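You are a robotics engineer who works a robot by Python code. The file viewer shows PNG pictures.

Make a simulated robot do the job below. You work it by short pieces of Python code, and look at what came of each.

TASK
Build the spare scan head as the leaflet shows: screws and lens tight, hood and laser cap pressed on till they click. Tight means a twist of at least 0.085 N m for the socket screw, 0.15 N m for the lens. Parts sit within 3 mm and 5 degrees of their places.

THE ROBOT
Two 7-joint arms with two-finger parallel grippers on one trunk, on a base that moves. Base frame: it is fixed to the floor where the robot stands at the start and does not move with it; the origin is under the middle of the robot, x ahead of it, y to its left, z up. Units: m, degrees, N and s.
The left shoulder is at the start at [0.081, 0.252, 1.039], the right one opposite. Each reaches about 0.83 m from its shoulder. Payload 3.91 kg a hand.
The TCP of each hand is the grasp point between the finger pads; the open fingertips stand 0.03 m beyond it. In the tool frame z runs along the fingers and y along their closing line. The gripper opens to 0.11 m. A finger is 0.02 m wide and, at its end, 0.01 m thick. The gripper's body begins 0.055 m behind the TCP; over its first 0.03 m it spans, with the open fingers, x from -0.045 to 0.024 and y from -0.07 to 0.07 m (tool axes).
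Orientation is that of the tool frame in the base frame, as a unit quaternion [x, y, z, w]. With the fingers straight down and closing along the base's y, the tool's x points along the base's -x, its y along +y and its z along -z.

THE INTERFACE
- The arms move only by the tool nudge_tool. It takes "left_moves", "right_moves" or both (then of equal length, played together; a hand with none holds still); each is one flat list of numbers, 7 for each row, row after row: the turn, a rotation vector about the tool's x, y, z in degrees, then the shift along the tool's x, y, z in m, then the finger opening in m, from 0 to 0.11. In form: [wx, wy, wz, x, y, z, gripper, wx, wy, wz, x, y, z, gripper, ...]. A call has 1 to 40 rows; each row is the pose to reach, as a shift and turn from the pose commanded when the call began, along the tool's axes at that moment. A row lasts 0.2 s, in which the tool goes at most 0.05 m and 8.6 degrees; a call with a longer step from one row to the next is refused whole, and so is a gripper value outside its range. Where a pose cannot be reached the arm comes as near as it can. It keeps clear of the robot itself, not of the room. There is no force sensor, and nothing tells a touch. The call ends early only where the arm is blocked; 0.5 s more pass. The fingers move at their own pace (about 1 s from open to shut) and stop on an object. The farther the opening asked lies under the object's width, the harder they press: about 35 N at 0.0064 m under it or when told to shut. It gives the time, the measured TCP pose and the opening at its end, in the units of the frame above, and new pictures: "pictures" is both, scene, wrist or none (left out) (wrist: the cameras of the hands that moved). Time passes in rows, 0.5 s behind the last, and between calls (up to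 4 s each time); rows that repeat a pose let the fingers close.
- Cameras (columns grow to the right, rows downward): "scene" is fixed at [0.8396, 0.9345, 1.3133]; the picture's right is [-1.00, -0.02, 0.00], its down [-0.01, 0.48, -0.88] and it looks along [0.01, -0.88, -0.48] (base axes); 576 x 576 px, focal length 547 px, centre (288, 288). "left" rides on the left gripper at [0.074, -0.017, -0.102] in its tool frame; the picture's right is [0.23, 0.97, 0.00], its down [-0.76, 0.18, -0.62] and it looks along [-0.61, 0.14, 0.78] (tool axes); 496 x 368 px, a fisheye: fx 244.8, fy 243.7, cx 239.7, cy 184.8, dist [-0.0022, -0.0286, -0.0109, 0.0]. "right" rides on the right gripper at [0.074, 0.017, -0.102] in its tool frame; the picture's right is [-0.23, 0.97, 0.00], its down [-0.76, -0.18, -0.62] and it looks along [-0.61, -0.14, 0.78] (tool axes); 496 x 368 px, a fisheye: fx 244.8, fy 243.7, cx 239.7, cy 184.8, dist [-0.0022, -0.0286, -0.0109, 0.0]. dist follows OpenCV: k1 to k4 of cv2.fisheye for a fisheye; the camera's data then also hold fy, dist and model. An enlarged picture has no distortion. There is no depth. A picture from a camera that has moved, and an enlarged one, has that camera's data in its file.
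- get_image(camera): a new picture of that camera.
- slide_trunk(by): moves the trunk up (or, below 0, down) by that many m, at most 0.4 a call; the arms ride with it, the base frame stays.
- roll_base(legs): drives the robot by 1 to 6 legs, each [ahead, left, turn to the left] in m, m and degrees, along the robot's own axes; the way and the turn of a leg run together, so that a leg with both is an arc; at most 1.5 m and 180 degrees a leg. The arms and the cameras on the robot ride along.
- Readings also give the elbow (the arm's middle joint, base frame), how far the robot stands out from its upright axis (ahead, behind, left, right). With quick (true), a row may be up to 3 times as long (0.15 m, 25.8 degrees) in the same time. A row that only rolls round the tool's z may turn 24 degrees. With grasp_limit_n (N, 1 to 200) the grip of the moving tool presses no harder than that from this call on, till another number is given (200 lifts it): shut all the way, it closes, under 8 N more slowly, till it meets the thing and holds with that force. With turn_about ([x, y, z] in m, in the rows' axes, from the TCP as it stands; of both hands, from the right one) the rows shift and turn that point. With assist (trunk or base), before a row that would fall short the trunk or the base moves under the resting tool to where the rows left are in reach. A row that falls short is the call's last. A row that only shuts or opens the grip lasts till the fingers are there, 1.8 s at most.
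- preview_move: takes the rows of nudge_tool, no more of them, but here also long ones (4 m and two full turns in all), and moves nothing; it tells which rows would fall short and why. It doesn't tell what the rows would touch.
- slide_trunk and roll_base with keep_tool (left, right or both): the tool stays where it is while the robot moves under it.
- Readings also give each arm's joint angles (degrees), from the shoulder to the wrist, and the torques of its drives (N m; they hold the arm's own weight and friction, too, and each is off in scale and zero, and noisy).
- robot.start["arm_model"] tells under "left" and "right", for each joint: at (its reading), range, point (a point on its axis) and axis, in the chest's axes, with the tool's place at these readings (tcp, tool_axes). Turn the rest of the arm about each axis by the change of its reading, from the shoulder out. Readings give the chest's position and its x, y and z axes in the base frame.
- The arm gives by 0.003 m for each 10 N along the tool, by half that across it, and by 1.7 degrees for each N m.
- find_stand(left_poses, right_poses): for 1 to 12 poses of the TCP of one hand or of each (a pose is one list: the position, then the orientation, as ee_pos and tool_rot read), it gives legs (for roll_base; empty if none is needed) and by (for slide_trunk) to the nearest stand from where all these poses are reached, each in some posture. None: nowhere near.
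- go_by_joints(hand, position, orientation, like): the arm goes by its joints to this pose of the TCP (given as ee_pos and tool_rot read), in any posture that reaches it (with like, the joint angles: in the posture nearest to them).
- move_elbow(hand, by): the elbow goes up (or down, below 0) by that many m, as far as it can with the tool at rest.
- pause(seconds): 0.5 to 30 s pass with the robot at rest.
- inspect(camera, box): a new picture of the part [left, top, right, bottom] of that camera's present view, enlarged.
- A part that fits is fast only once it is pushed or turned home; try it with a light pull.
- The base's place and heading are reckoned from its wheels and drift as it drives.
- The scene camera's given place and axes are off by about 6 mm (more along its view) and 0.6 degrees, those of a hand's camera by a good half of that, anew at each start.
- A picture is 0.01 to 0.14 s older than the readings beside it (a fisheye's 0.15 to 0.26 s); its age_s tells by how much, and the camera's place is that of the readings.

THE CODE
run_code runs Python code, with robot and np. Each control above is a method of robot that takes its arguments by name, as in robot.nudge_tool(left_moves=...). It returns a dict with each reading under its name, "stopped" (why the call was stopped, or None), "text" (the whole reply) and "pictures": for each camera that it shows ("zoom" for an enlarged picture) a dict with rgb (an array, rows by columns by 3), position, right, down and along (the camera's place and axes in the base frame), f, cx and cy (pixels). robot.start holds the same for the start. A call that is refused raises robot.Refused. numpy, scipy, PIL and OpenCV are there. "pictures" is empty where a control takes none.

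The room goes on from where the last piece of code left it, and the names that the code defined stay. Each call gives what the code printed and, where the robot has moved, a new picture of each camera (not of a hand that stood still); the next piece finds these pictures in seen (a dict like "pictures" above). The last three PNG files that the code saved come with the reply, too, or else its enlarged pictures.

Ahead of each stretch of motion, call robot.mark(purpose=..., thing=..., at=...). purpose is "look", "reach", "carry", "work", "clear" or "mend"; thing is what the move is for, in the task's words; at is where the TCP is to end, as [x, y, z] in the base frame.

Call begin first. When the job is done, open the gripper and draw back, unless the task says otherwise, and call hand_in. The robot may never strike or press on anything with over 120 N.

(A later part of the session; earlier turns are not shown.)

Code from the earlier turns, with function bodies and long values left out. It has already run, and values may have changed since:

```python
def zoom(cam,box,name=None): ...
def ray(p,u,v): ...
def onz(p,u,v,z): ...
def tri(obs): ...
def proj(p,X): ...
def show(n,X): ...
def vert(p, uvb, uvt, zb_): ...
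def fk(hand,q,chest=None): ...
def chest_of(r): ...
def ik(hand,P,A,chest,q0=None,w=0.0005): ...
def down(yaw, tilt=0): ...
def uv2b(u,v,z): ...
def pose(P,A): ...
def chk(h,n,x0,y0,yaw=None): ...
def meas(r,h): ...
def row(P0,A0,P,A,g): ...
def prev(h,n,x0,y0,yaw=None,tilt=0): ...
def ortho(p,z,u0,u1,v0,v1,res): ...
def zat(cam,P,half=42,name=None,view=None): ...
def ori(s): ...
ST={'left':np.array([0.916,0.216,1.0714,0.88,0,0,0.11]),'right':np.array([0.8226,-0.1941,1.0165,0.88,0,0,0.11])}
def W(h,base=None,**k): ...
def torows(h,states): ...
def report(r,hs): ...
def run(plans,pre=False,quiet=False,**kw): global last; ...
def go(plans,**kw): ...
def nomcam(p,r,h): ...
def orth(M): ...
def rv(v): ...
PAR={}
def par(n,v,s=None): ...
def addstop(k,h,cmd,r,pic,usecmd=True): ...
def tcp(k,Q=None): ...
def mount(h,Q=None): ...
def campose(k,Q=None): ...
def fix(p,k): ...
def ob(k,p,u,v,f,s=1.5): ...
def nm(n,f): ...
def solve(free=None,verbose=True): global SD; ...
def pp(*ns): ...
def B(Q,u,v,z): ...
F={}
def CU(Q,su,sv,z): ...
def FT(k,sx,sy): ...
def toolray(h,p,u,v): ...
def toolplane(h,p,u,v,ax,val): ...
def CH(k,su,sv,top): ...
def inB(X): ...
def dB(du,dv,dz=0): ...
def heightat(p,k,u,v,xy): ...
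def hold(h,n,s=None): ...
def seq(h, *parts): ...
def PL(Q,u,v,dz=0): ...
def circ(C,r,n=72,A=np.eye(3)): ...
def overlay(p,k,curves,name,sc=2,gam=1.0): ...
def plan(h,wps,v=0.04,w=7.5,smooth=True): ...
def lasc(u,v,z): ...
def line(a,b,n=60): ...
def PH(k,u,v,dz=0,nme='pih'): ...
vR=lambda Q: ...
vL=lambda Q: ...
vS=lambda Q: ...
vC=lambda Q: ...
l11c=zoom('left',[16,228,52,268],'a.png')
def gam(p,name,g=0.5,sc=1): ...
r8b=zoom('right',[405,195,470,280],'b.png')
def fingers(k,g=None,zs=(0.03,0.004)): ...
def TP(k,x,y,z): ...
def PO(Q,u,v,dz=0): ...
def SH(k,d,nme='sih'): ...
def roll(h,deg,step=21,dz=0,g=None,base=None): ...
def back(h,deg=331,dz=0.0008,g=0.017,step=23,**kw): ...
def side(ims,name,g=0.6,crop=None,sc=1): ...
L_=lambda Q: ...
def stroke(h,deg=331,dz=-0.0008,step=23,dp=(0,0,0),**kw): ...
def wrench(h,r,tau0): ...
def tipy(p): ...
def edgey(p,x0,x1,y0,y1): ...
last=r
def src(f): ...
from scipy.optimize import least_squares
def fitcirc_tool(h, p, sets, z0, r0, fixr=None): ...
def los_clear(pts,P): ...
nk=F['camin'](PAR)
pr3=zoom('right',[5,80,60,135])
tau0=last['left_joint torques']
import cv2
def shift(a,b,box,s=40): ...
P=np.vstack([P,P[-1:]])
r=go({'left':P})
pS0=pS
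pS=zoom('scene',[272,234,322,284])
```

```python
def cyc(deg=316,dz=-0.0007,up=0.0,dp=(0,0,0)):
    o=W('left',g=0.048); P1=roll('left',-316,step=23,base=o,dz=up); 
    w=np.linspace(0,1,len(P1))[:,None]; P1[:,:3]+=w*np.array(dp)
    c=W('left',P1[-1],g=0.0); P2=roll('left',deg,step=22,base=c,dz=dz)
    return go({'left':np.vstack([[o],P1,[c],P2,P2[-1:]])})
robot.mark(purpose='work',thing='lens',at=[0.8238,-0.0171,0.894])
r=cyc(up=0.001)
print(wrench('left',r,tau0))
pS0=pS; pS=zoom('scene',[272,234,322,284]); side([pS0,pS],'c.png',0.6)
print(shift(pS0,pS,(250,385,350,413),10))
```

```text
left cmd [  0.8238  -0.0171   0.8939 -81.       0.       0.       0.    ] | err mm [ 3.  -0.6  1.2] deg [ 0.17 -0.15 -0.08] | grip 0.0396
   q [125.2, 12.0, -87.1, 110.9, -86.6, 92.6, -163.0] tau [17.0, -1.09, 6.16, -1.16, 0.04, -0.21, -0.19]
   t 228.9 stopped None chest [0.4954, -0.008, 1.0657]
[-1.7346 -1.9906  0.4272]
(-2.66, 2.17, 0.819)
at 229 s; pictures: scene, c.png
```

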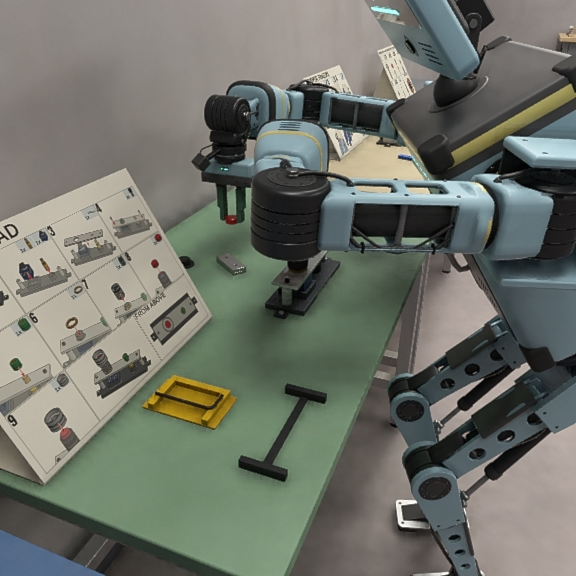

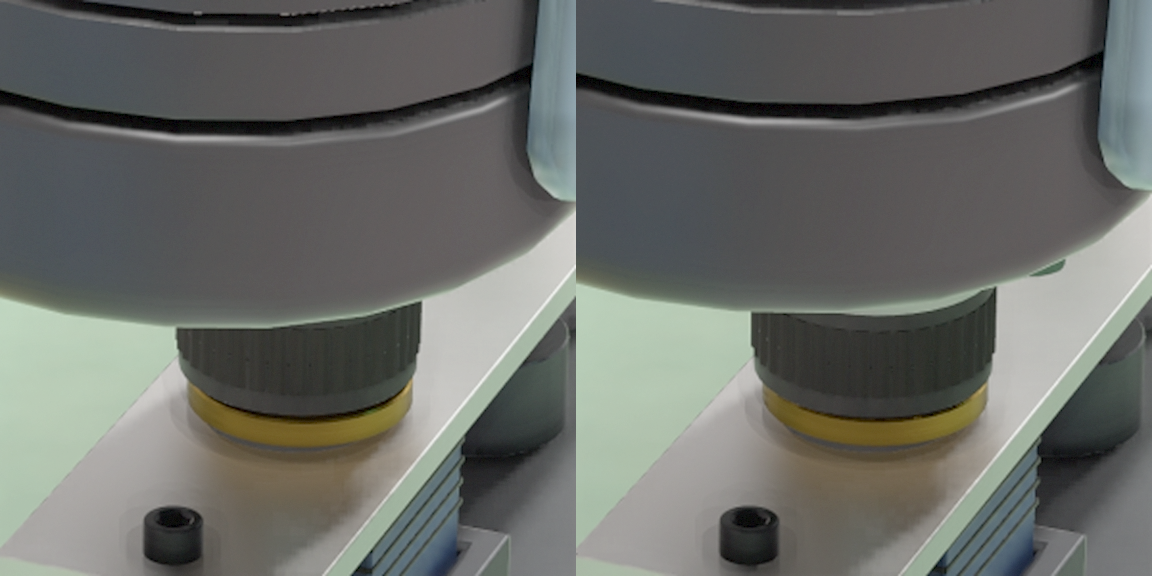

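```python
r=cyc(up=0.0003)
print(wrench('left',r,tau0))
pS0=pS; pS=zoom('scene',[272,234,322,284]); side([pS0,pS],'c.png',0.6,crop=(150,290,450,470),sc=2)
print(shift(pS0,pS,(250,385,350,413),10))
```

```text
left cmd [  0.8238  -0.0171   0.8935 -81.       0.       0.       0.    ] | err mm [ 1.3 -0.8  2.4] deg [-0.14 -0.34 -0.24] | grip 0.0391
   q [125.2, 12.2, -87.0, 111.1, -86.6, 92.3, -163.1] tau [16.11, 0.45, 5.63, -0.01, 0.37, 0.27, -0.13]
   t 237.0 stopped None chest [0.4955, -0.0083, 1.0658]
[-3.1474  1.4253 -0.4848]
(7.83, 5.95, 0.862)
at 237 s; pictures: scene, c.png
```

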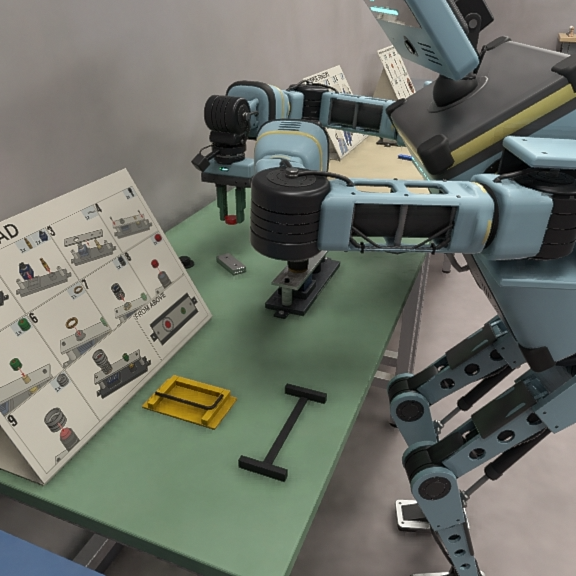

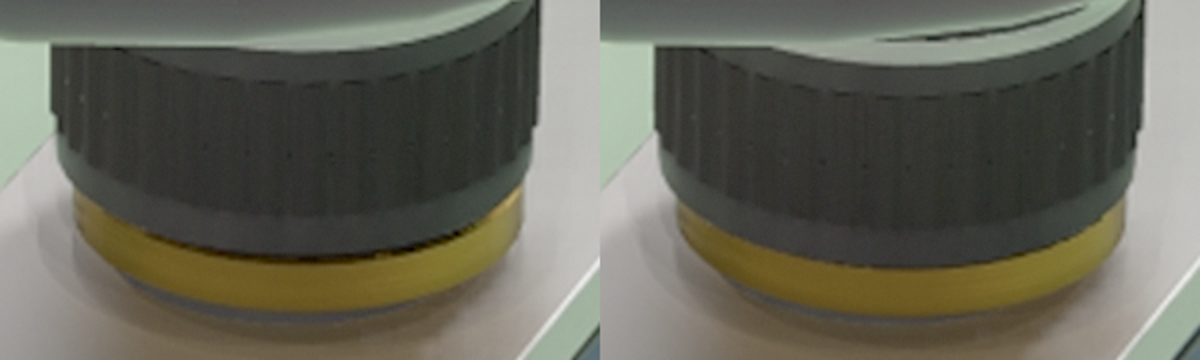

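```python
r=cyc(deg=215,dz=-0.0005,up=0.0002)
print(wrench('left',r,tau0))
pS0=pS; pS=zoom('scene',[272,234,322,284]); side([pS0,pS],'c.png',0.6,crop=(150,290,450,470),sc=2)
print(shift(pS0,pS,(250,385,350,413),10))
pl=zoom('left',[175,75,315,215],'a.png')
```

```text
left cmd [ 0.8238 -0.0171  0.8932 20.      0.      0.      0.    ] | err mm [ 1.  -0.7  1.1] deg [-0.06  0.34  1.09] | grip 0.039
   q [127.5, 12.2, -89.6, 110.8, -84.8, 89.7, -61.3] tau [17.19, -1.01, 6.36, -2.66, -0.62, -0.27, -0.58]
   t 244.0 stopped None chest [0.4962, -0.0073, 1.0662]
[ 1.6852 -3.2426 -0.441 ]
(8.01, 0.52, 0.822)
at 244 s; pictures: scene, left, c.png, a.png
```

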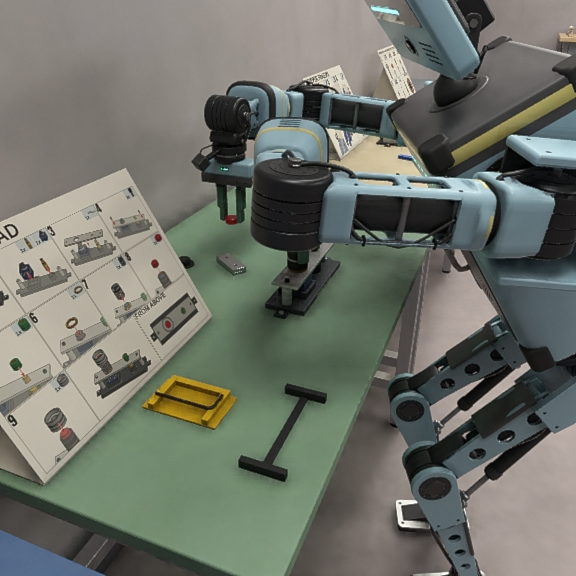

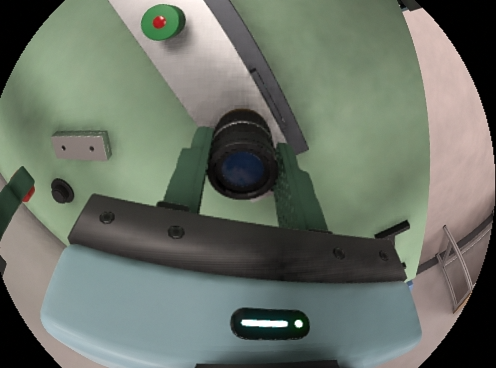

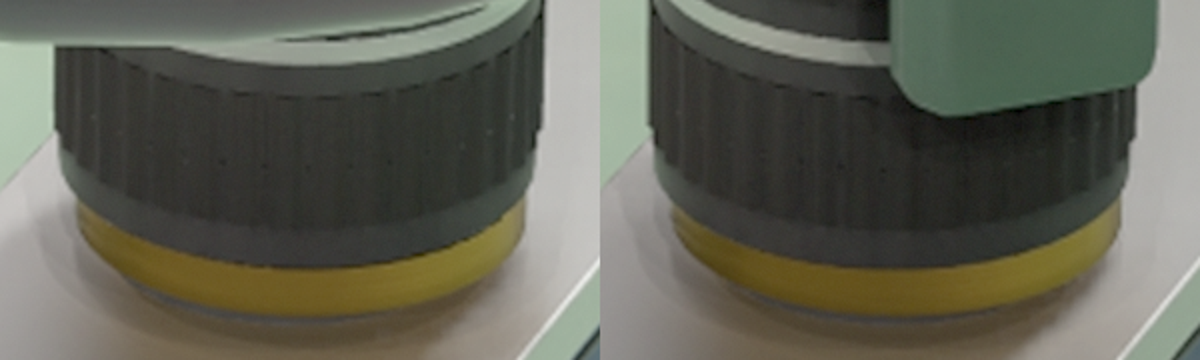

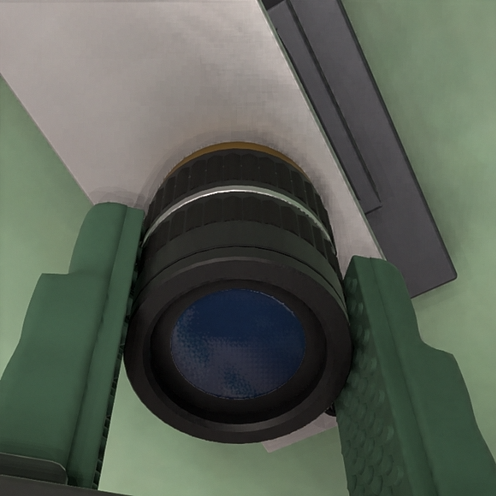

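```python
robot.mark(purpose='clear',thing='lens',at=[0.73,0.43,0.93])
L=seq('left',np.array([W('left',g=0.06)]),[(W('left',z=0.935,g=0.06),0.02),(W('left',p=[0.785,0.25,0.94],yaw=28,g=0.06),0.04),(W('left',p=[0.73,0.43,0.93],yaw=35,g=0.06),0.04)])
Rr=seq('right',hold('right',7),[(W('right',p=[0.85,-0.04,0.94],yaw=-132),0.03),(W('right',p=[0.8242,-0.0153,0.928],yaw=-135),0.012)])
Rr=np.vstack([Rr,Rr[-1:]])
print(len(L),len(Rr))
ok=run({'left':L,'right':Rr},pre=True)
if ok:
    r=go({'left':L[:5]})
    robot.mark(purpose='carry',thing='filter',at=[0.8242,-0.0153,0.928])
    r=go({'left':L[5:],'right':Rr[5:]})
    pS=zoom('scene',[272,222,322,272]); gam(pS,'a.png',0.6)
    pr=zoom('right',[180,90,300,210]); gam(pr,'b.png',0.6)
    prw=zoom('right',[100,0,380,280],'c.png')
```

```text
17 19
19 rows: every row is in reach
left cmd [ 0.8183  0.0211  0.9357 21.1429  0.      0.      0.06  ] | err mm [0.8 1.  3. ] deg [ 0.04 -0.23 -0.16] | grip 0.0602
   q [130.9, 18.8, -84.9, 116.4, -79.8, 93.4, -61.7] tau [16.6, -0.09, 5.61, -2.34, 0.22, 0.15, -0.17]
   t 245.7 stopped None chest [0.4966, -0.0076, 1.0662]
left cmd [ 0.73  0.43  0.93 35.    0.    0.    0.06] | err mm [-0.6  0.5  1.4] deg [-0.18 -0.18  0.06] | grip 0.0602
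   q [127.9, 101.5, -79.0, 135.8, -79.0, 101.5, -110.6] tau [2.79, -1.55, 4.74, -1.85, 0.05, 0.15, -0.1]
right cmd [   0.8242   -0.0153    0.928  -135.        0.        0.        0.    ] | err mm [ 1.  -1.4  1.2] deg [-0.21 -0.09  0.03] | grip 0.028
   q [129.3, 17.0, -84.0, 114.2, -81.2, 94.7, 53.9] tau [16.26, -1.36, 7.94, -0.44, -0.19, 0.14, -0.15]
   t 248.6 stopped None chest [0.4954, -0.0069, 1.0615]
at 249 s; pictures: scene, right, left, a.png, b.png, c.png
```

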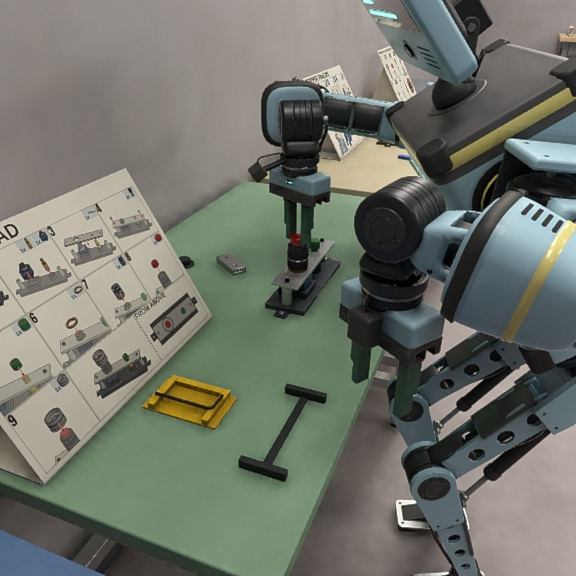

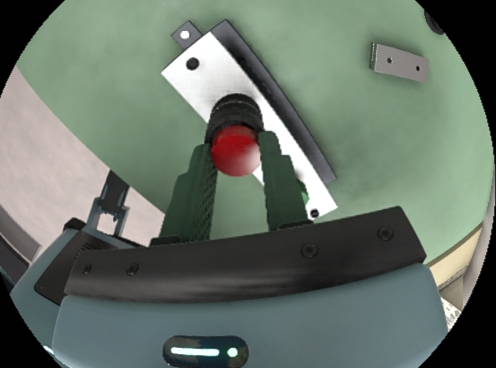

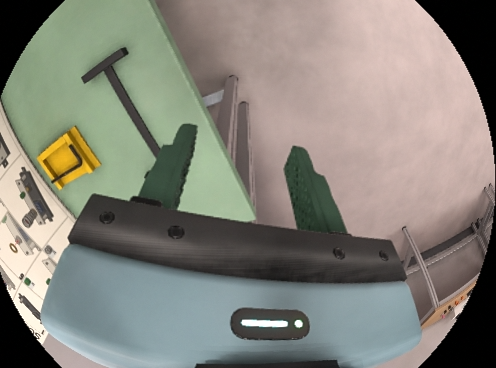

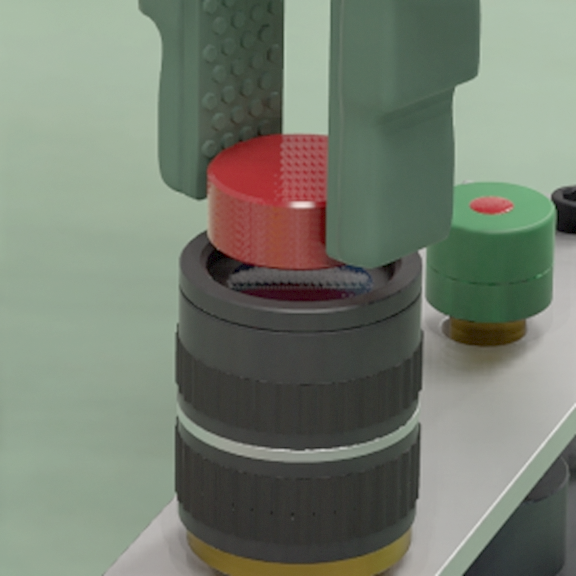

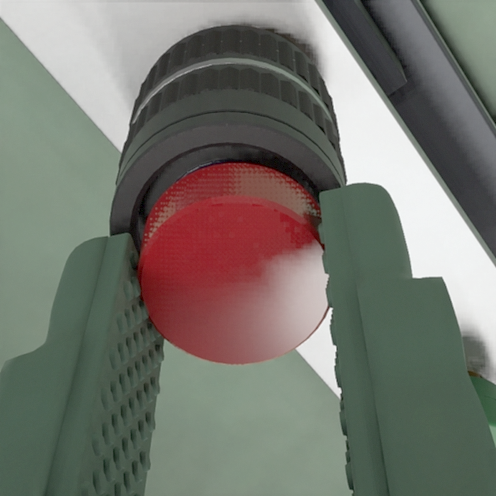

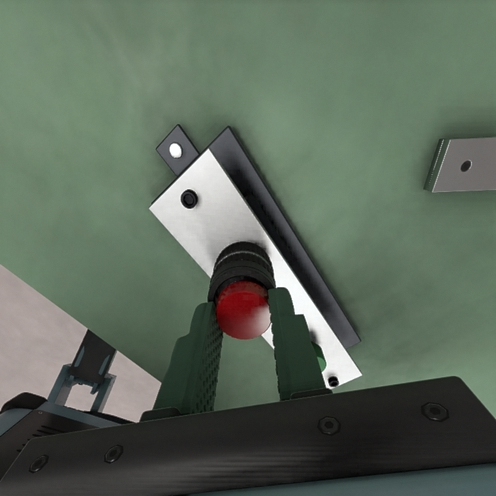

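```python
pz=zoom('right',[145,10,245,110]); pz2=zoom('right',[290,160,360,230])
side([pz,pz2],'a.png',g=1.0)
addstop('Rfl','right',ST['right'],last,pr)
fo=[(140,280),(237,363),(236,196),(170,338),(305,339),(168,220),(305,218)]
print('filt',fitcirc_tool('right',pr,[(fo,0,0),([(236,162),(170,189),(300,188)],0.0105,0)],0.0235,[0.015]),fitcirc_tool('right',pr,[(fo,0,0)],0.0235,[0.015],fixr=0.015))
lo=[(110,225),(230,124),(150,151),(310,150),(121,185),(333,180)]; li=[(232,143),(160,170),(300,167),(135,205)]
for z in (0.038,0.040,0.042): print('lens',fitcirc_tool('right',pr,[(lo,0,0),(li,0,1)],z,[0.02,0.016]))
print('lens top',heightat(pS,'S',300.5,260,nk))
q=fix(pz,'Rfl')
for n in ['poLF','poLN','bcLF','bcLN','poL']: print(n,proj(q,F[n](PAR)))
q=fix(pz2,'Rfl')
for n in ['poRF','bcRF']: print(n,proj(q,F[n](PAR)))
```

```text
filt (array([ 0.6726,  0.0462, 23.5   , 14.8122]), array([-0.04,  0.15, -0.09, -0.1 , -0.03, -0.06,  0.2 ,  0.26,  0.05, -0.34, -0.  ])) (array([-0.1988, -0.0856, 24.8918, 15.    ]), array([ 0.04,  0.12, -0.09, -0.06, -0.13, -0.01,  0.13, -0.  ]))
lens (array([ 0.7014, -1.2404, 38.    , 19.6726, 16.5509]), array([ 0.15, -0.02, -0.05,  0.18,  0.07, -0.34,  0.07, -0.21,  0.22, -0.07, -0.  ]))
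lens (array([-0.3751, -1.5474, 40.    , 19.9605, 16.7931]), array([ 0.16, -0.02, -0.05,  0.19,  0.07, -0.34,  0.07, -0.22,  0.22, -0.07, -0.  ]))
lens (array([-1.4516, -1.8544, 42.    , 20.2484, 17.0353]), array([ 0.16, -0.02, -0.05,  0.19,  0.08, -0.35,  0.07, -0.22,  0.22, -0.07, -0.  ]))
lens top (np.float64(0.11013972825678042), np.float64(5.641357069478981e-05))
poLF [[332.1753 170.1787]]
poLN [[162.118  342.0629]]
bcLF [[387.2925 110.5095]]
bcLN [[169.4639 332.2479]]
poL [[281.0618 311.0575]]
poRF [[332.5153 324.7352]]
bcRF [[323.7768 139.5725]]
at 249 s; pictures: a.png
```

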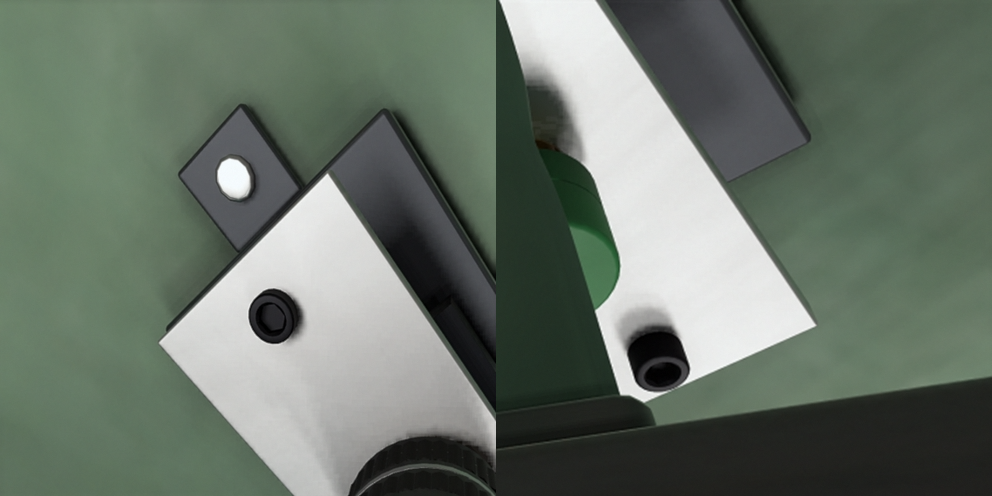

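```python
ob('Rfl',pz,328,173,F['poLF'],1.5); ob('Rfl',pz,159,342,F['poLN'],1.5); ob('Rfl',pz2,320,325,F['poRF'],1.5); ob('Rfl',pz,385,110,F['bcLF'],2)
solve(free=['sRfl']); print(np.round(tcp('Rfl')[0],4))
robot.mark(purpose='carry',thing='filter',at=[0.8235,-0.0140,0.919])
tau0=last['right_joint torques']
P=np.array([W('right',p=[0.8235,-0.0140,z]) for z in [0.9272,0.925,0.9225,0.9205,0.9192,0.919]])
r=go({'right':P})
print(wrench('right',r,tau0))
pS0=pS; pS=zoom('scene',[272,222,322,272]); gam(pS,'a.png',0.6)
print(shift(pS0,pS,(335,100,450,265),60),shift(pS0,pS,(212,140,320,240),60))
pr=zoom('right',[180,90,300,210]); gam(pr,'b.png',0.6)
```

```text
rms 0.58 bad: [('L10', 'pih', [0.3, 3.1]), ('L11', 'filt', [1.0, 2.9]), ('S', 'tp', [-2.3, -2.8])]
[ 0.8255 -0.0167  0.929 ]
right cmd [   0.8235   -0.014     0.919  -135.        0.        0.        0.    ] | err mm [1.8 0.1 3.5] deg [-0.15  0.06  0.03] | grip 0.028
   q [128.7, 16.7, -84.4, 114.2, -81.9, 94.4, 54.1] tau [12.73, -2.83, 4.99, 0.5, -0.35, -0.63, -0.14]
   t 249.8 stopped None chest [0.495, -0.0072, 1.0616]
[ -0.2579   4.0311 -11.3178]
(-0.08, 37.3, 0.836) (5.84, 36.12, 0.881)
at 250 s; pictures: scene, right, a.png, b.png
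```

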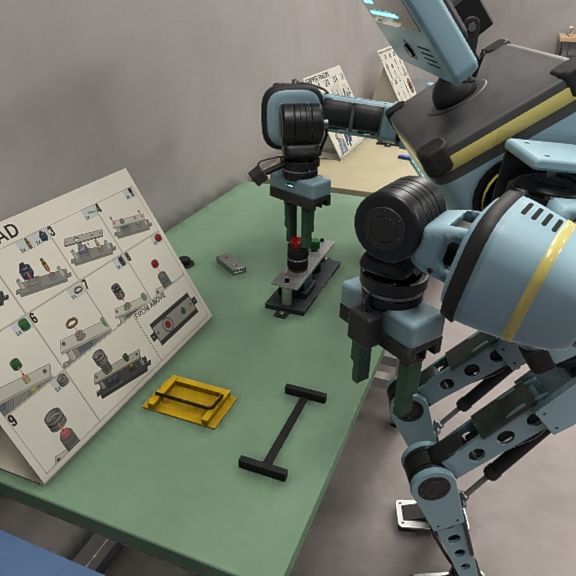

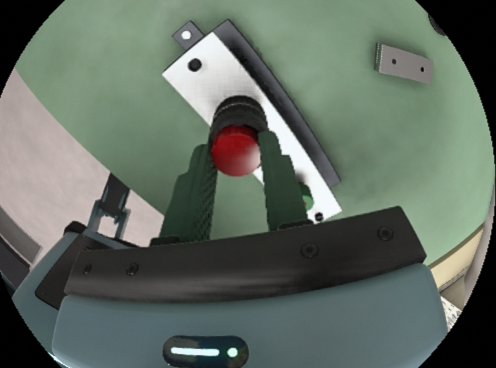

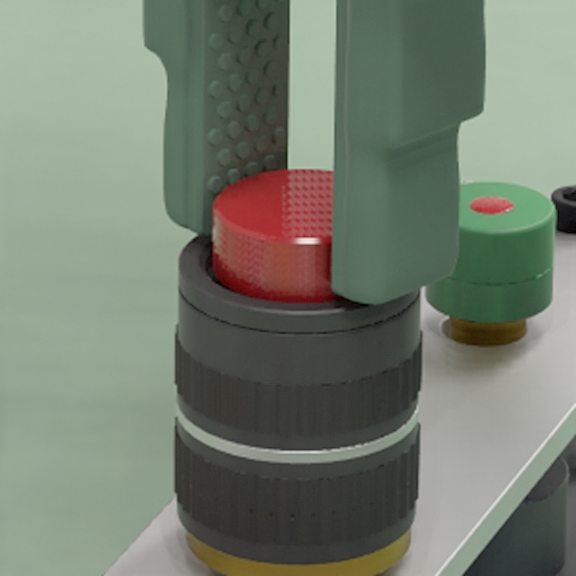

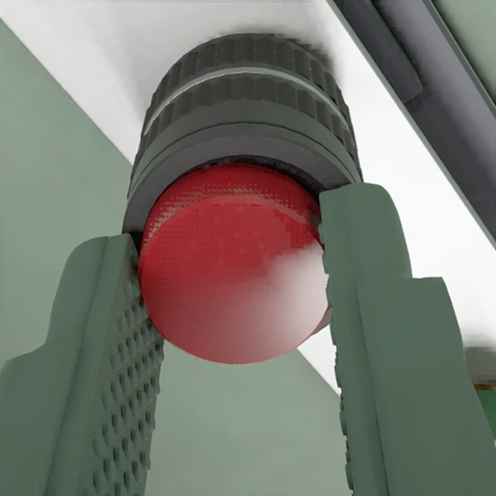

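```python
pr=zoom('right',[200,105,275,180]); gam(pr,'b.png',0.55,sc=2)
pS=zoom('scene',[283,230,313,260]); gam(pS,'a.png',0.55,sc=2)
z2=zoom('scene',[55,420,90,455]); gam(z2,'c.png',0.9,sc=1)
```

```text
at 250 s; pictures: b.png, a.png, c.png
```

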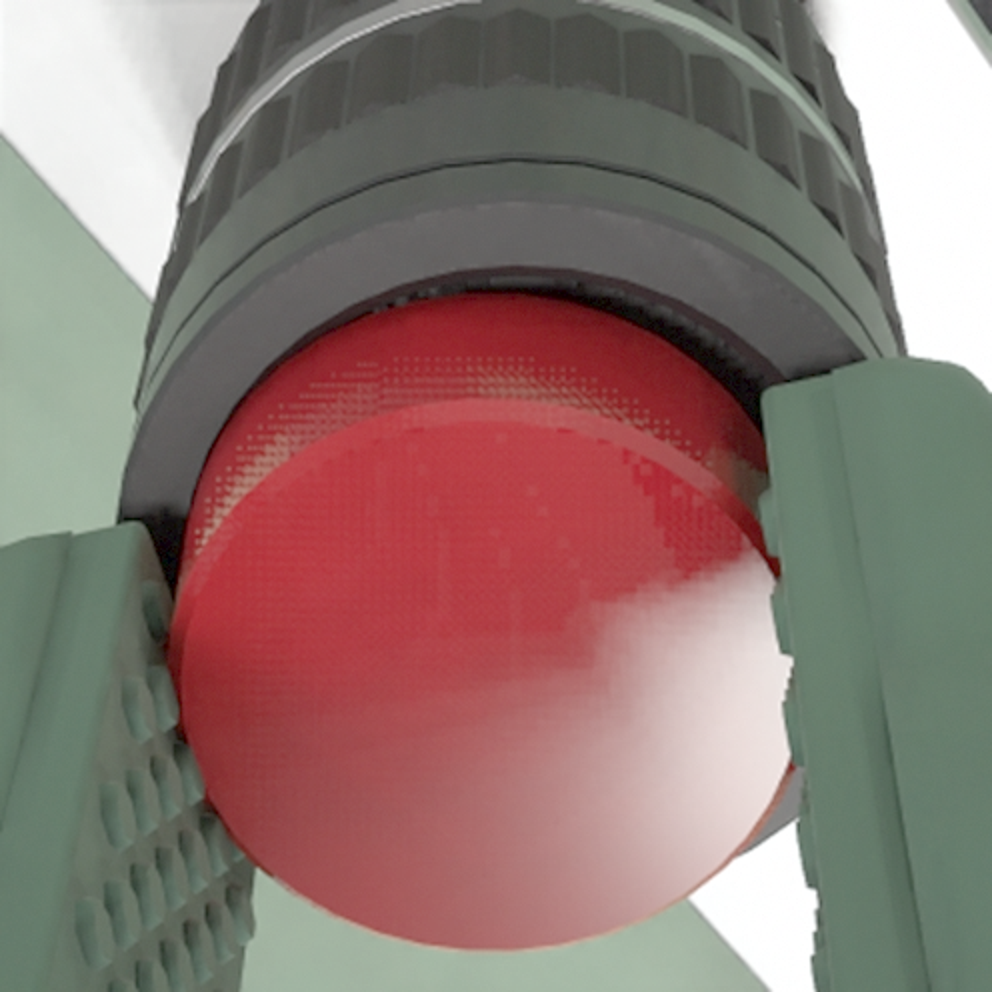

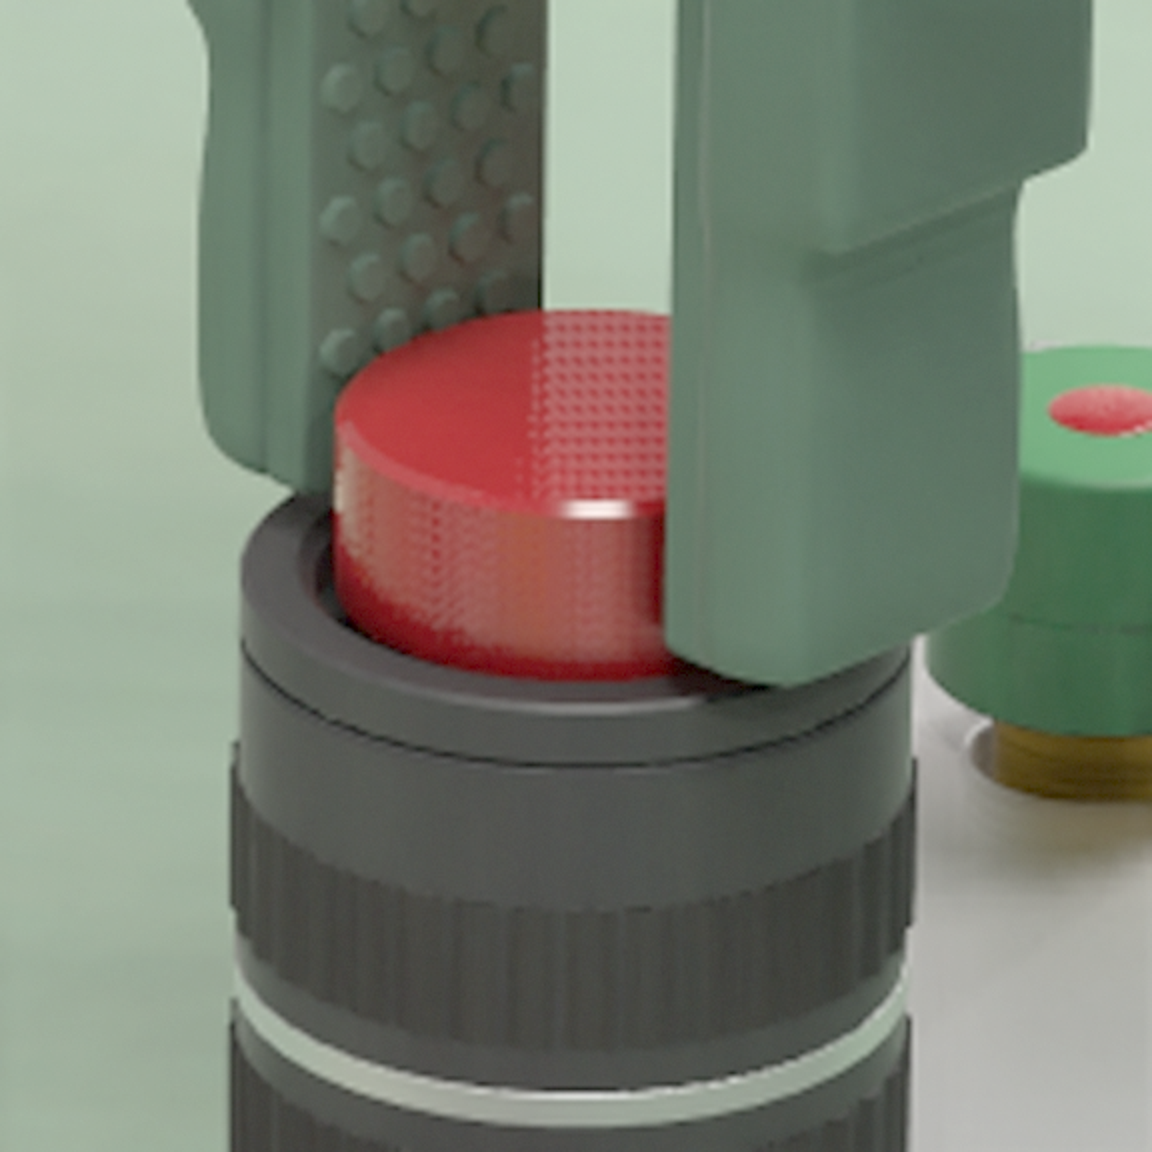

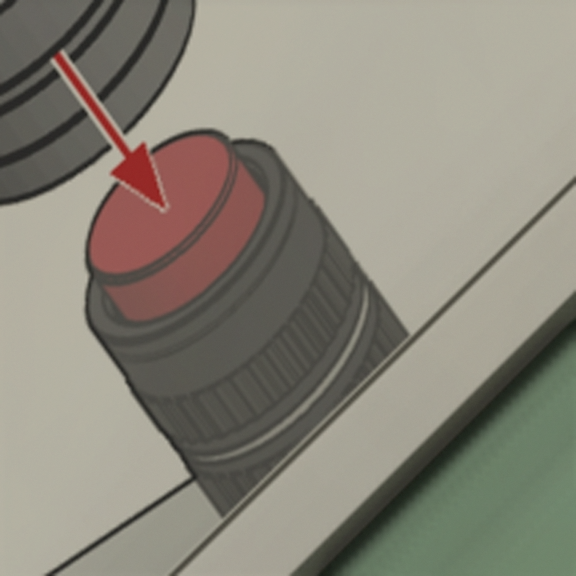

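```python
h2=lambda L:[(u/2,v/2) for u,v in L]
lo=h2([(120,515),(525,200),(300,268),(700,237),(860,358),(160,405),(800,817),(745,852),(400,220)])
fo=h2([(168,665),(490,397),(490,950),(700,886),(270,880),(250,488),(700,470),(790,775)])
print('lens',fitcirc_tool('right',pr,[(lo,0,0)],0.035,[0.02],fixr=0.02)); print('lens',fitcirc_tool('right',pr,[(lo,0,0)],0.034,[0.02]))
print('filt',fitcirc_tool('right',pr,[(fo,0,0)],0.0235,[0.015],fixr=0.015)); print('filt',fitcirc_tool('right',pr,[(fo,0,0),(h2([(495,293),(300,356),(700,378)]),0.0105,0)],0.0235,[0.015]))
print('inner',fitcirc_tool('right',pr,[(lo,0,0),(h2([(525,265),(650,288),(770,378),(380,295),(230,415)]),0,1)],0.034,[0.02,0.016]))
```

```text
lens (array([-0.7129,  1.0927, 35.0654, 19.9999]), array([ 0.2 ,  0.1 , -0.27,  0.04,  0.07, -0.02,  0.03, -0.11, -0.05, -0.  ]))
lens (array([-0.1149,  1.2417, 34.    , 19.8395]), array([ 0.2 ,  0.1 , -0.27,  0.04,  0.07, -0.02,  0.03, -0.11, -0.05, -0.  ]))
filt (array([ 0.6309, -0.2466, 23.3779, 15.    ]), array([-0.11,  0.1 , -0.08,  0.02,  0.16, -0.05, -0.03, -0.02, -0.  ]))
filt (array([ 0.5365, -0.3054, 23.5   , 14.9895]), array([-0.11,  0.16, -0.09,  0.04,  0.14, -0.02,  0.04,  0.03,  0.16, -0.1 , -0.25,  0.  ]))
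inner (array([-0.1006,  1.1479, 34.    , 19.8409, 16.6175]), array([ 0.11,  0.1 , -0.31,  0.08,  0.15, -0.1 ,  0.09, -0.06, -0.07,  0.2 ,  0.15, -0.46,  0.06,  0.05, -0.  ]))
at 250 s; pictures: none, as the robot has not moved
```

```python
robot.mark(purpose='mend',thing='filter',at=[0.8240,-0.0158,0.9185])
P=np.array([W('right',p=p) for p in [(0.8236,-0.0143,0.9215),(0.8238,-0.0150,0.922),(0.8240,-0.0156,0.9217),(0.8241,-0.0160,0.921),(0.8241,-0.0160,0.9195),(0.8240,-0.0158,0.9185),(0.8240,-0.0158,0.9185)]])
r=go({'right':P})
print(wrench('right',r,tau0))
pr=zoom('right',[200,105,275,180]); gam(pr,'b.png',0.55,sc=1)
pS0=pS; pS=zoom('scene',[283,230,313,260]); side([pS0,pS],'a.png',0.55)
print(shift(pS0,pS,(170,160,330,270),60))
```

```text
right cmd [   0.824    -0.0158    0.9185 -135.        0.        0.        0.    ] | err mm [-0.1 -0.3  2.3] deg [-0.11 -0.04  0.03] | grip 0.028
   q [128.5, 17.1, -84.6, 114.7, -82.3, 94.2, 54.1] tau [14.5, -1.52, 5.8, 0.11, -0.19, 0.09, -0.14]
   t 251.3 stopped None chest [0.4953, -0.0069, 1.0616]
[-0.1542  0.1014 -6.2381]
(0.03, 14.55, 0.942)
at 251 s; pictures: scene, b.png, a.png
```

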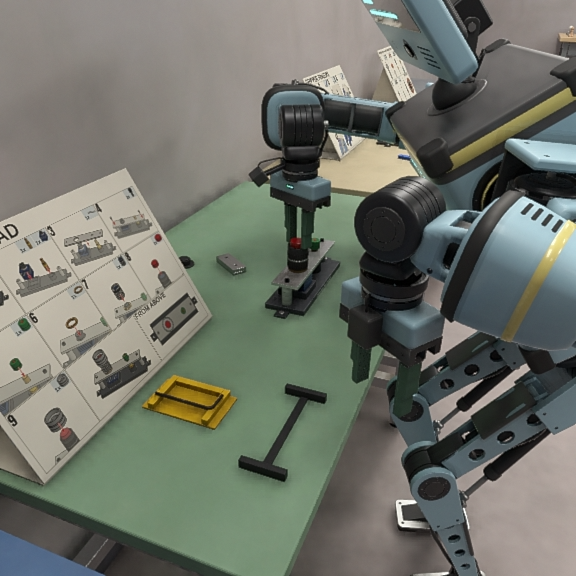

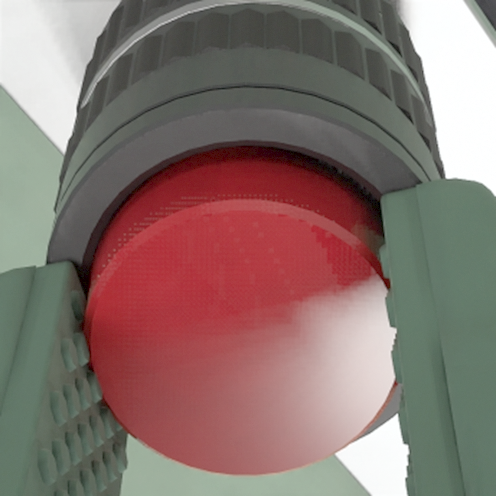

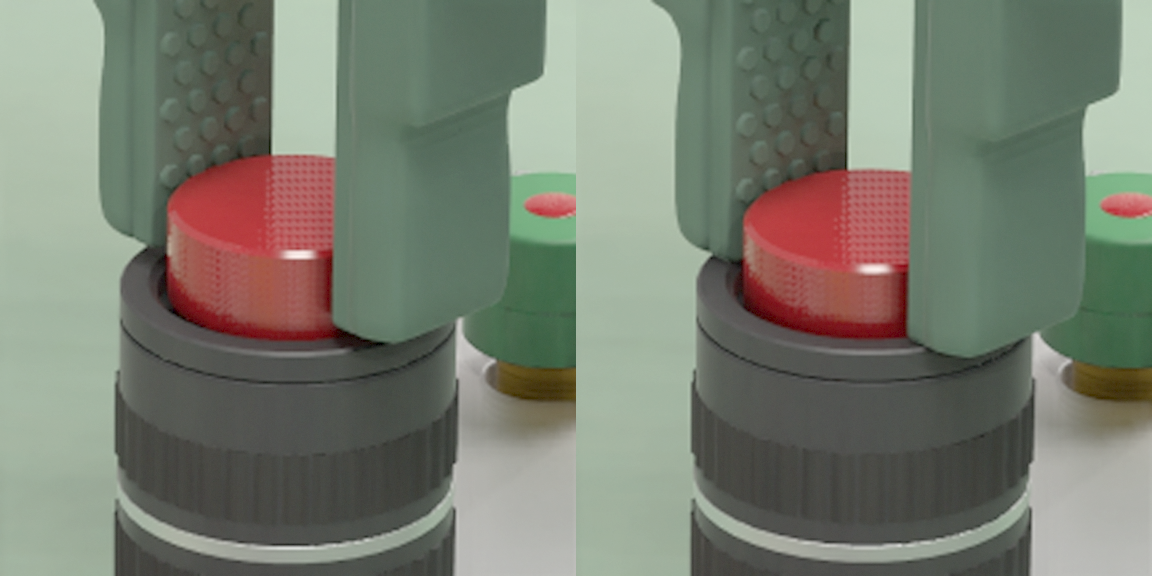

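```python
robot.mark(purpose='clear',thing='filter',at=[0.824,-0.0158,0.95])
P=np.array([W('right',z=0.9198),W('right',z=0.9198,g=0.045)])
P=seq('right',P,[(W('right',z=0.95,g=0.045),0.015)])
r=go({'right':P})
pr=zoom('right',[190,75,290,175]); gam(pr,'b.png',0.55,sc=1)
pS0=pS; pS=zoom('scene',[283,230,313,260]); side([pS0,pS],'a.png',0.55)
print(shift(pS0,pS,(170,215,330,290),30))
pw=zoom('scene',[340,330,576,576]); gam(pw,'c.png',0.6,sc=2)
```

```text
right cmd [   0.824    -0.0158    0.95   -135.        0.        0.        0.045 ] | err mm [0.  0.  0.3] deg [-0.11 -0.04  0.03] | grip 0.0451
   q [130.9, 16.8, -81.9, 113.2, -78.9, 96.4, 53.6] tau [16.16, -1.04, 8.18, -0.36, -0.05, 0.19, -0.24]
   t 253.2 stopped None chest [0.4954, -0.0068, 1.0615]
(-6.3, 2.25, 0.811)
at 253 s; pictures: scene, right, b.png, a.png, c.png
```

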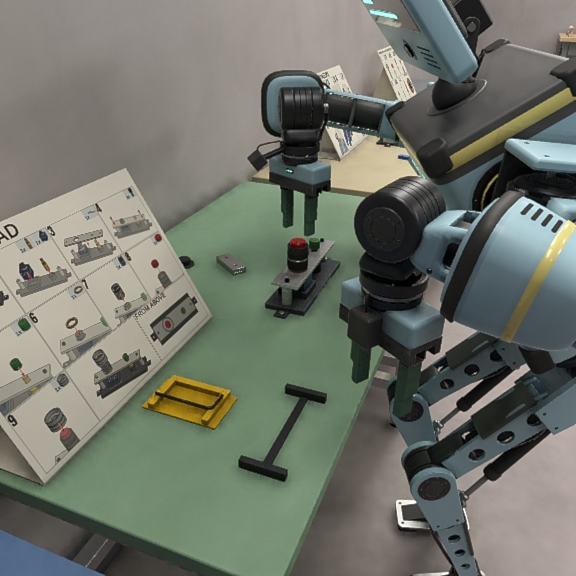

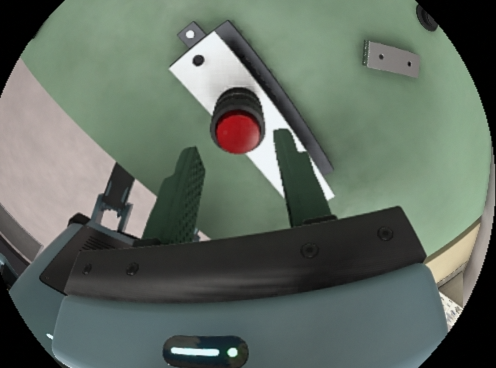

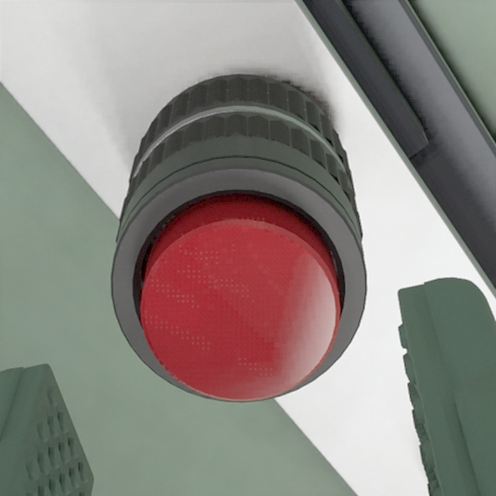

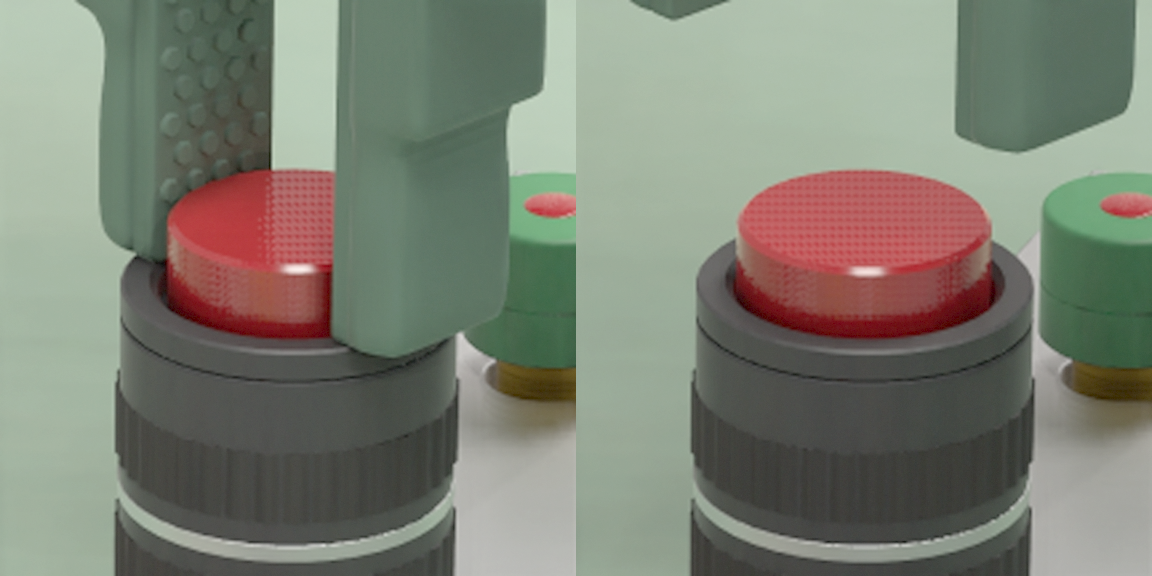

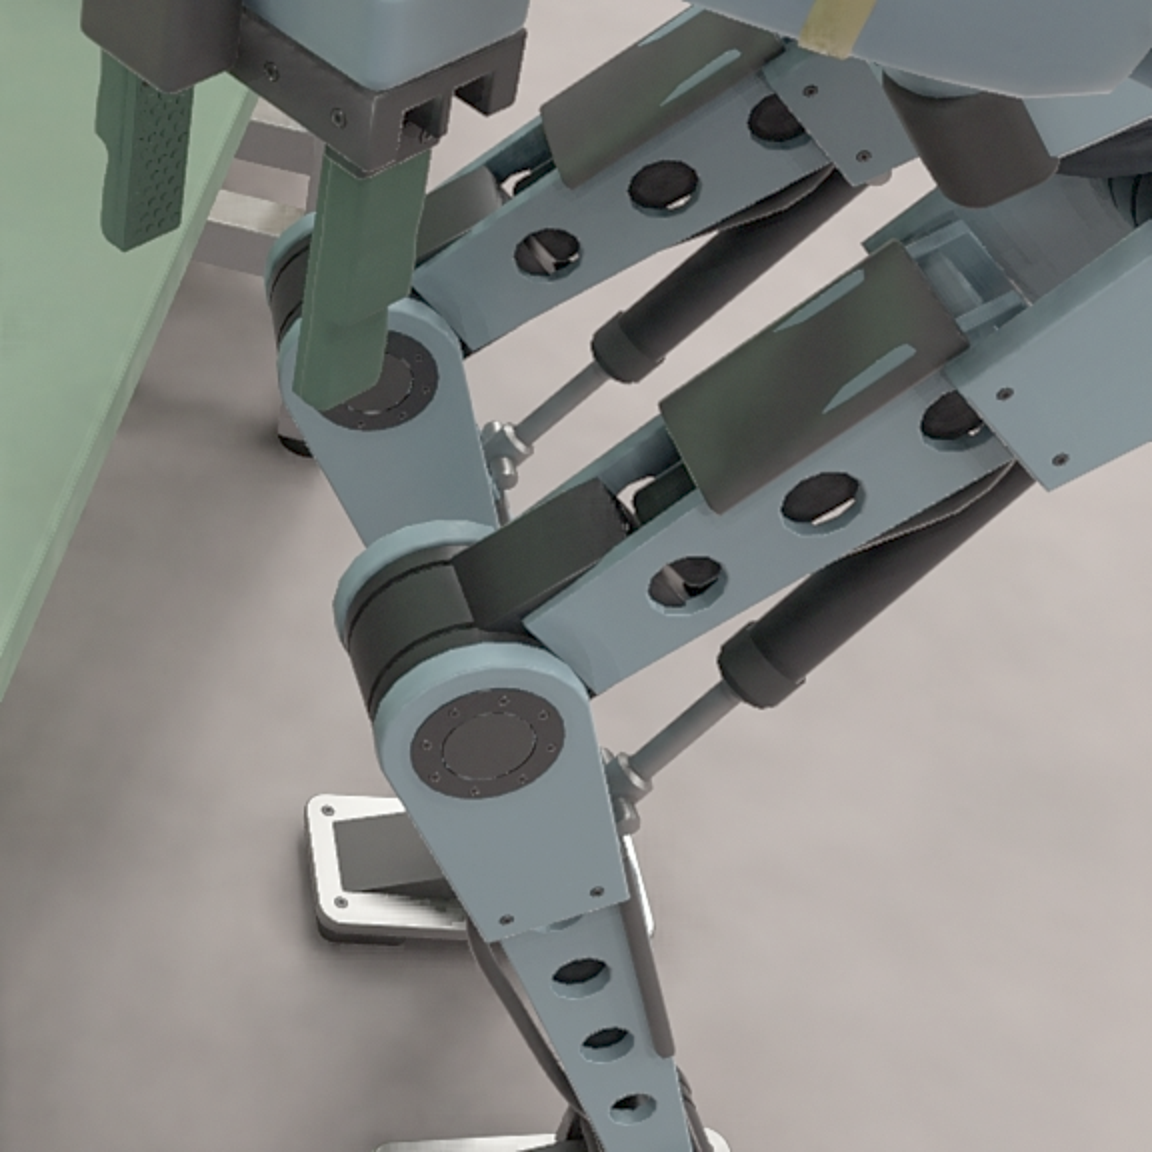

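```python
sc=robot.get_image(camera='scene')['pictures']['scene']; qS=fix(sc,'S')
eu=np.array([0.935,-0.355,0]); ev=np.array([0.355,0.935,0])
def uv(X): X=np.array(X); return np.round([X@eu,X@ev,X[2]],3)
def ony(p,u,v,y): o,d=ray(p,u,v); return o+d*(y-o[1])/d[1]
for nme,px,y in [('kneeL',(440,487),0.16),('kneefront',(411,468),0.10),('thigh1',(450,440),0.11),('thigh2',(478,415),0.11),('thigh3',(524,380),0.11),('belly1',(470,252),0.05),('belly2',(490,310),0.08),('belly3',(520,360),0.08),('chest',(388,118),-0.1),('toeR',(397,503),-0.16)]:
    print(nme,np.round(ony(qS,*px,y),3))
zt=PAR['zt'][0]
# hood from ground contact and from rim size
for pic,k,top,bot in [(r8b,'R8',[(156,297),(277,262),(217,261),(215,297),(170,304),(258,256)],[(110,246),(140,213),(185,201),(215,206)]),(l11c,'L11',[(134,230),(315,277),(200,218),(250,288),(160,217),(290,291)],[(225,146),(262,138),(320,153),(370,178),(391,198)])]:
    q=fix(pic,k)
    Xb=np.array([onz(q,u,v,zt) for u,v in bot]); print(k,'bottom pts',[uv(x).tolist() for x in Xb])
    for hh in (0.03,0.035,0.04):
        X=np.array([onz(q,u,v,zt+hh) for u,v in top]); s=least_squares(lambda x:np.hypot(X[:,0]-x[0],X[:,1]-x[1])-x[2],[X[:,0].mean(),X[:,1].mean(),0.02]); print(hh,np.round(s.x,4),uv([*s.x[:2],0]),np.round(s.fun*1000,1))
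print('foot corner etc',[uv(onz(fix(r8b,'R8'),u,v,zt)).tolist() for u,v in [(143,150),(45,165),(160,163),(300,268),(110,270)]])
print([uv(onz(fix(l11c,'L11'),u,v,zt)).tolist() for u,v in [(453,120),(438,142),(338,0),(0,15),(185,185),(335,325)]])
```

```text
kneeL [0.536 0.16  0.446]
kneefront [0.581 0.1   0.433]
thigh1 [0.515 0.11  0.523]
thigh2 [0.471 0.11  0.59 ]
thigh3 [0.4   0.11  0.676]
belly1 [0.523 0.05  0.909]
belly2 [0.479 0.08  0.809]
belly3 [0.402 0.08  0.7  ]
chest [ 0.664 -0.1    1.107]
toeR [ 0.527 -0.16   0.017]
R8 bottom pts [[1.163, 0.538, 0.78], [1.13, 0.534, 0.78], [1.119, 0.551, 0.78], [1.125, 0.57, 0.78]]
0.03 [1.2692 0.1138 0.0246] [1.146 0.557 0.   ] [ 0.2  1.3 -1.2 -1.9  1.5  0.2]
0.035 [1.2556 0.1066 0.0237] [1.136 0.545 0.   ] [ 0.2  1.3 -1.2 -1.9  1.4  0.2]
0.04 [1.242  0.0994 0.0228] [1.126 0.534 0.   ] [ 0.2  1.2 -1.1 -1.8  1.4  0.2]
L11 bottom pts [[1.165, 0.54, 0.78], [1.149, 0.531, 0.78], [1.133, 0.537, 0.78], [1.122, 0.551, 0.78], [1.121, 0.565, 0.78]]
0.03 [1.2702 0.1154 0.0255] [1.147 0.559 0.   ] [-0.3 -0.6  0.8  0.3 -0.5  0.3]
0.035 [1.2566 0.1081 0.0248] [1.137 0.547 0.   ] [-0.3 -0.6  0.8  0.3 -0.5  0.2]
0.04 [1.2431 0.1008 0.0241] [1.126 0.536 0.   ] [-0.2 -0.6  0.8  0.3 -0.4  0.2]
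foot corner etc [[1.076, 0.503, 0.78], [1.086, 0.461, 0.78], [1.086, 0.517, 0.78], [1.193, 0.668, 0.78], [1.191, 0.554, 0.78]]
[[1.076, 0.504, 0.78], [1.087, 0.52, 0.78], [1.086, 0.443, 0.78], [1.195, 0.475, 0.78], [1.194, 0.573, 0.78], [1.194, 0.689, 0.78]]
at 253 s; pictures: none, as the robot has not moved
```

```python
pw=zoom('scene',[20,466,130,576]); gam(pw,'a.png',0.5,sc=2)
st=robot.start['pictures']; side([st['left'],st['right']],'b.png',g=0.7)
prr=robot.get_image(camera='right')['pictures']['right']
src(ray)
pz=zoom('right',[40,190,140,290]); pz2=zoom('right',[360,180,460,280]); side([pz,pz2],'c.png',g=0.6)
```

```text
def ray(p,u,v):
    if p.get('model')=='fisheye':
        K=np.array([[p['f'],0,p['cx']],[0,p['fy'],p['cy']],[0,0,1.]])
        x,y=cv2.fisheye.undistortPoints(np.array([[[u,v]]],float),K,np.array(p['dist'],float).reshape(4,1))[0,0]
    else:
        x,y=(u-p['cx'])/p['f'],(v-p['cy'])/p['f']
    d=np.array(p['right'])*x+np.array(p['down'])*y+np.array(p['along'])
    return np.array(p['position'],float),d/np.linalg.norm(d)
at 253 s; pictures: a.png, b.png, c.png
```

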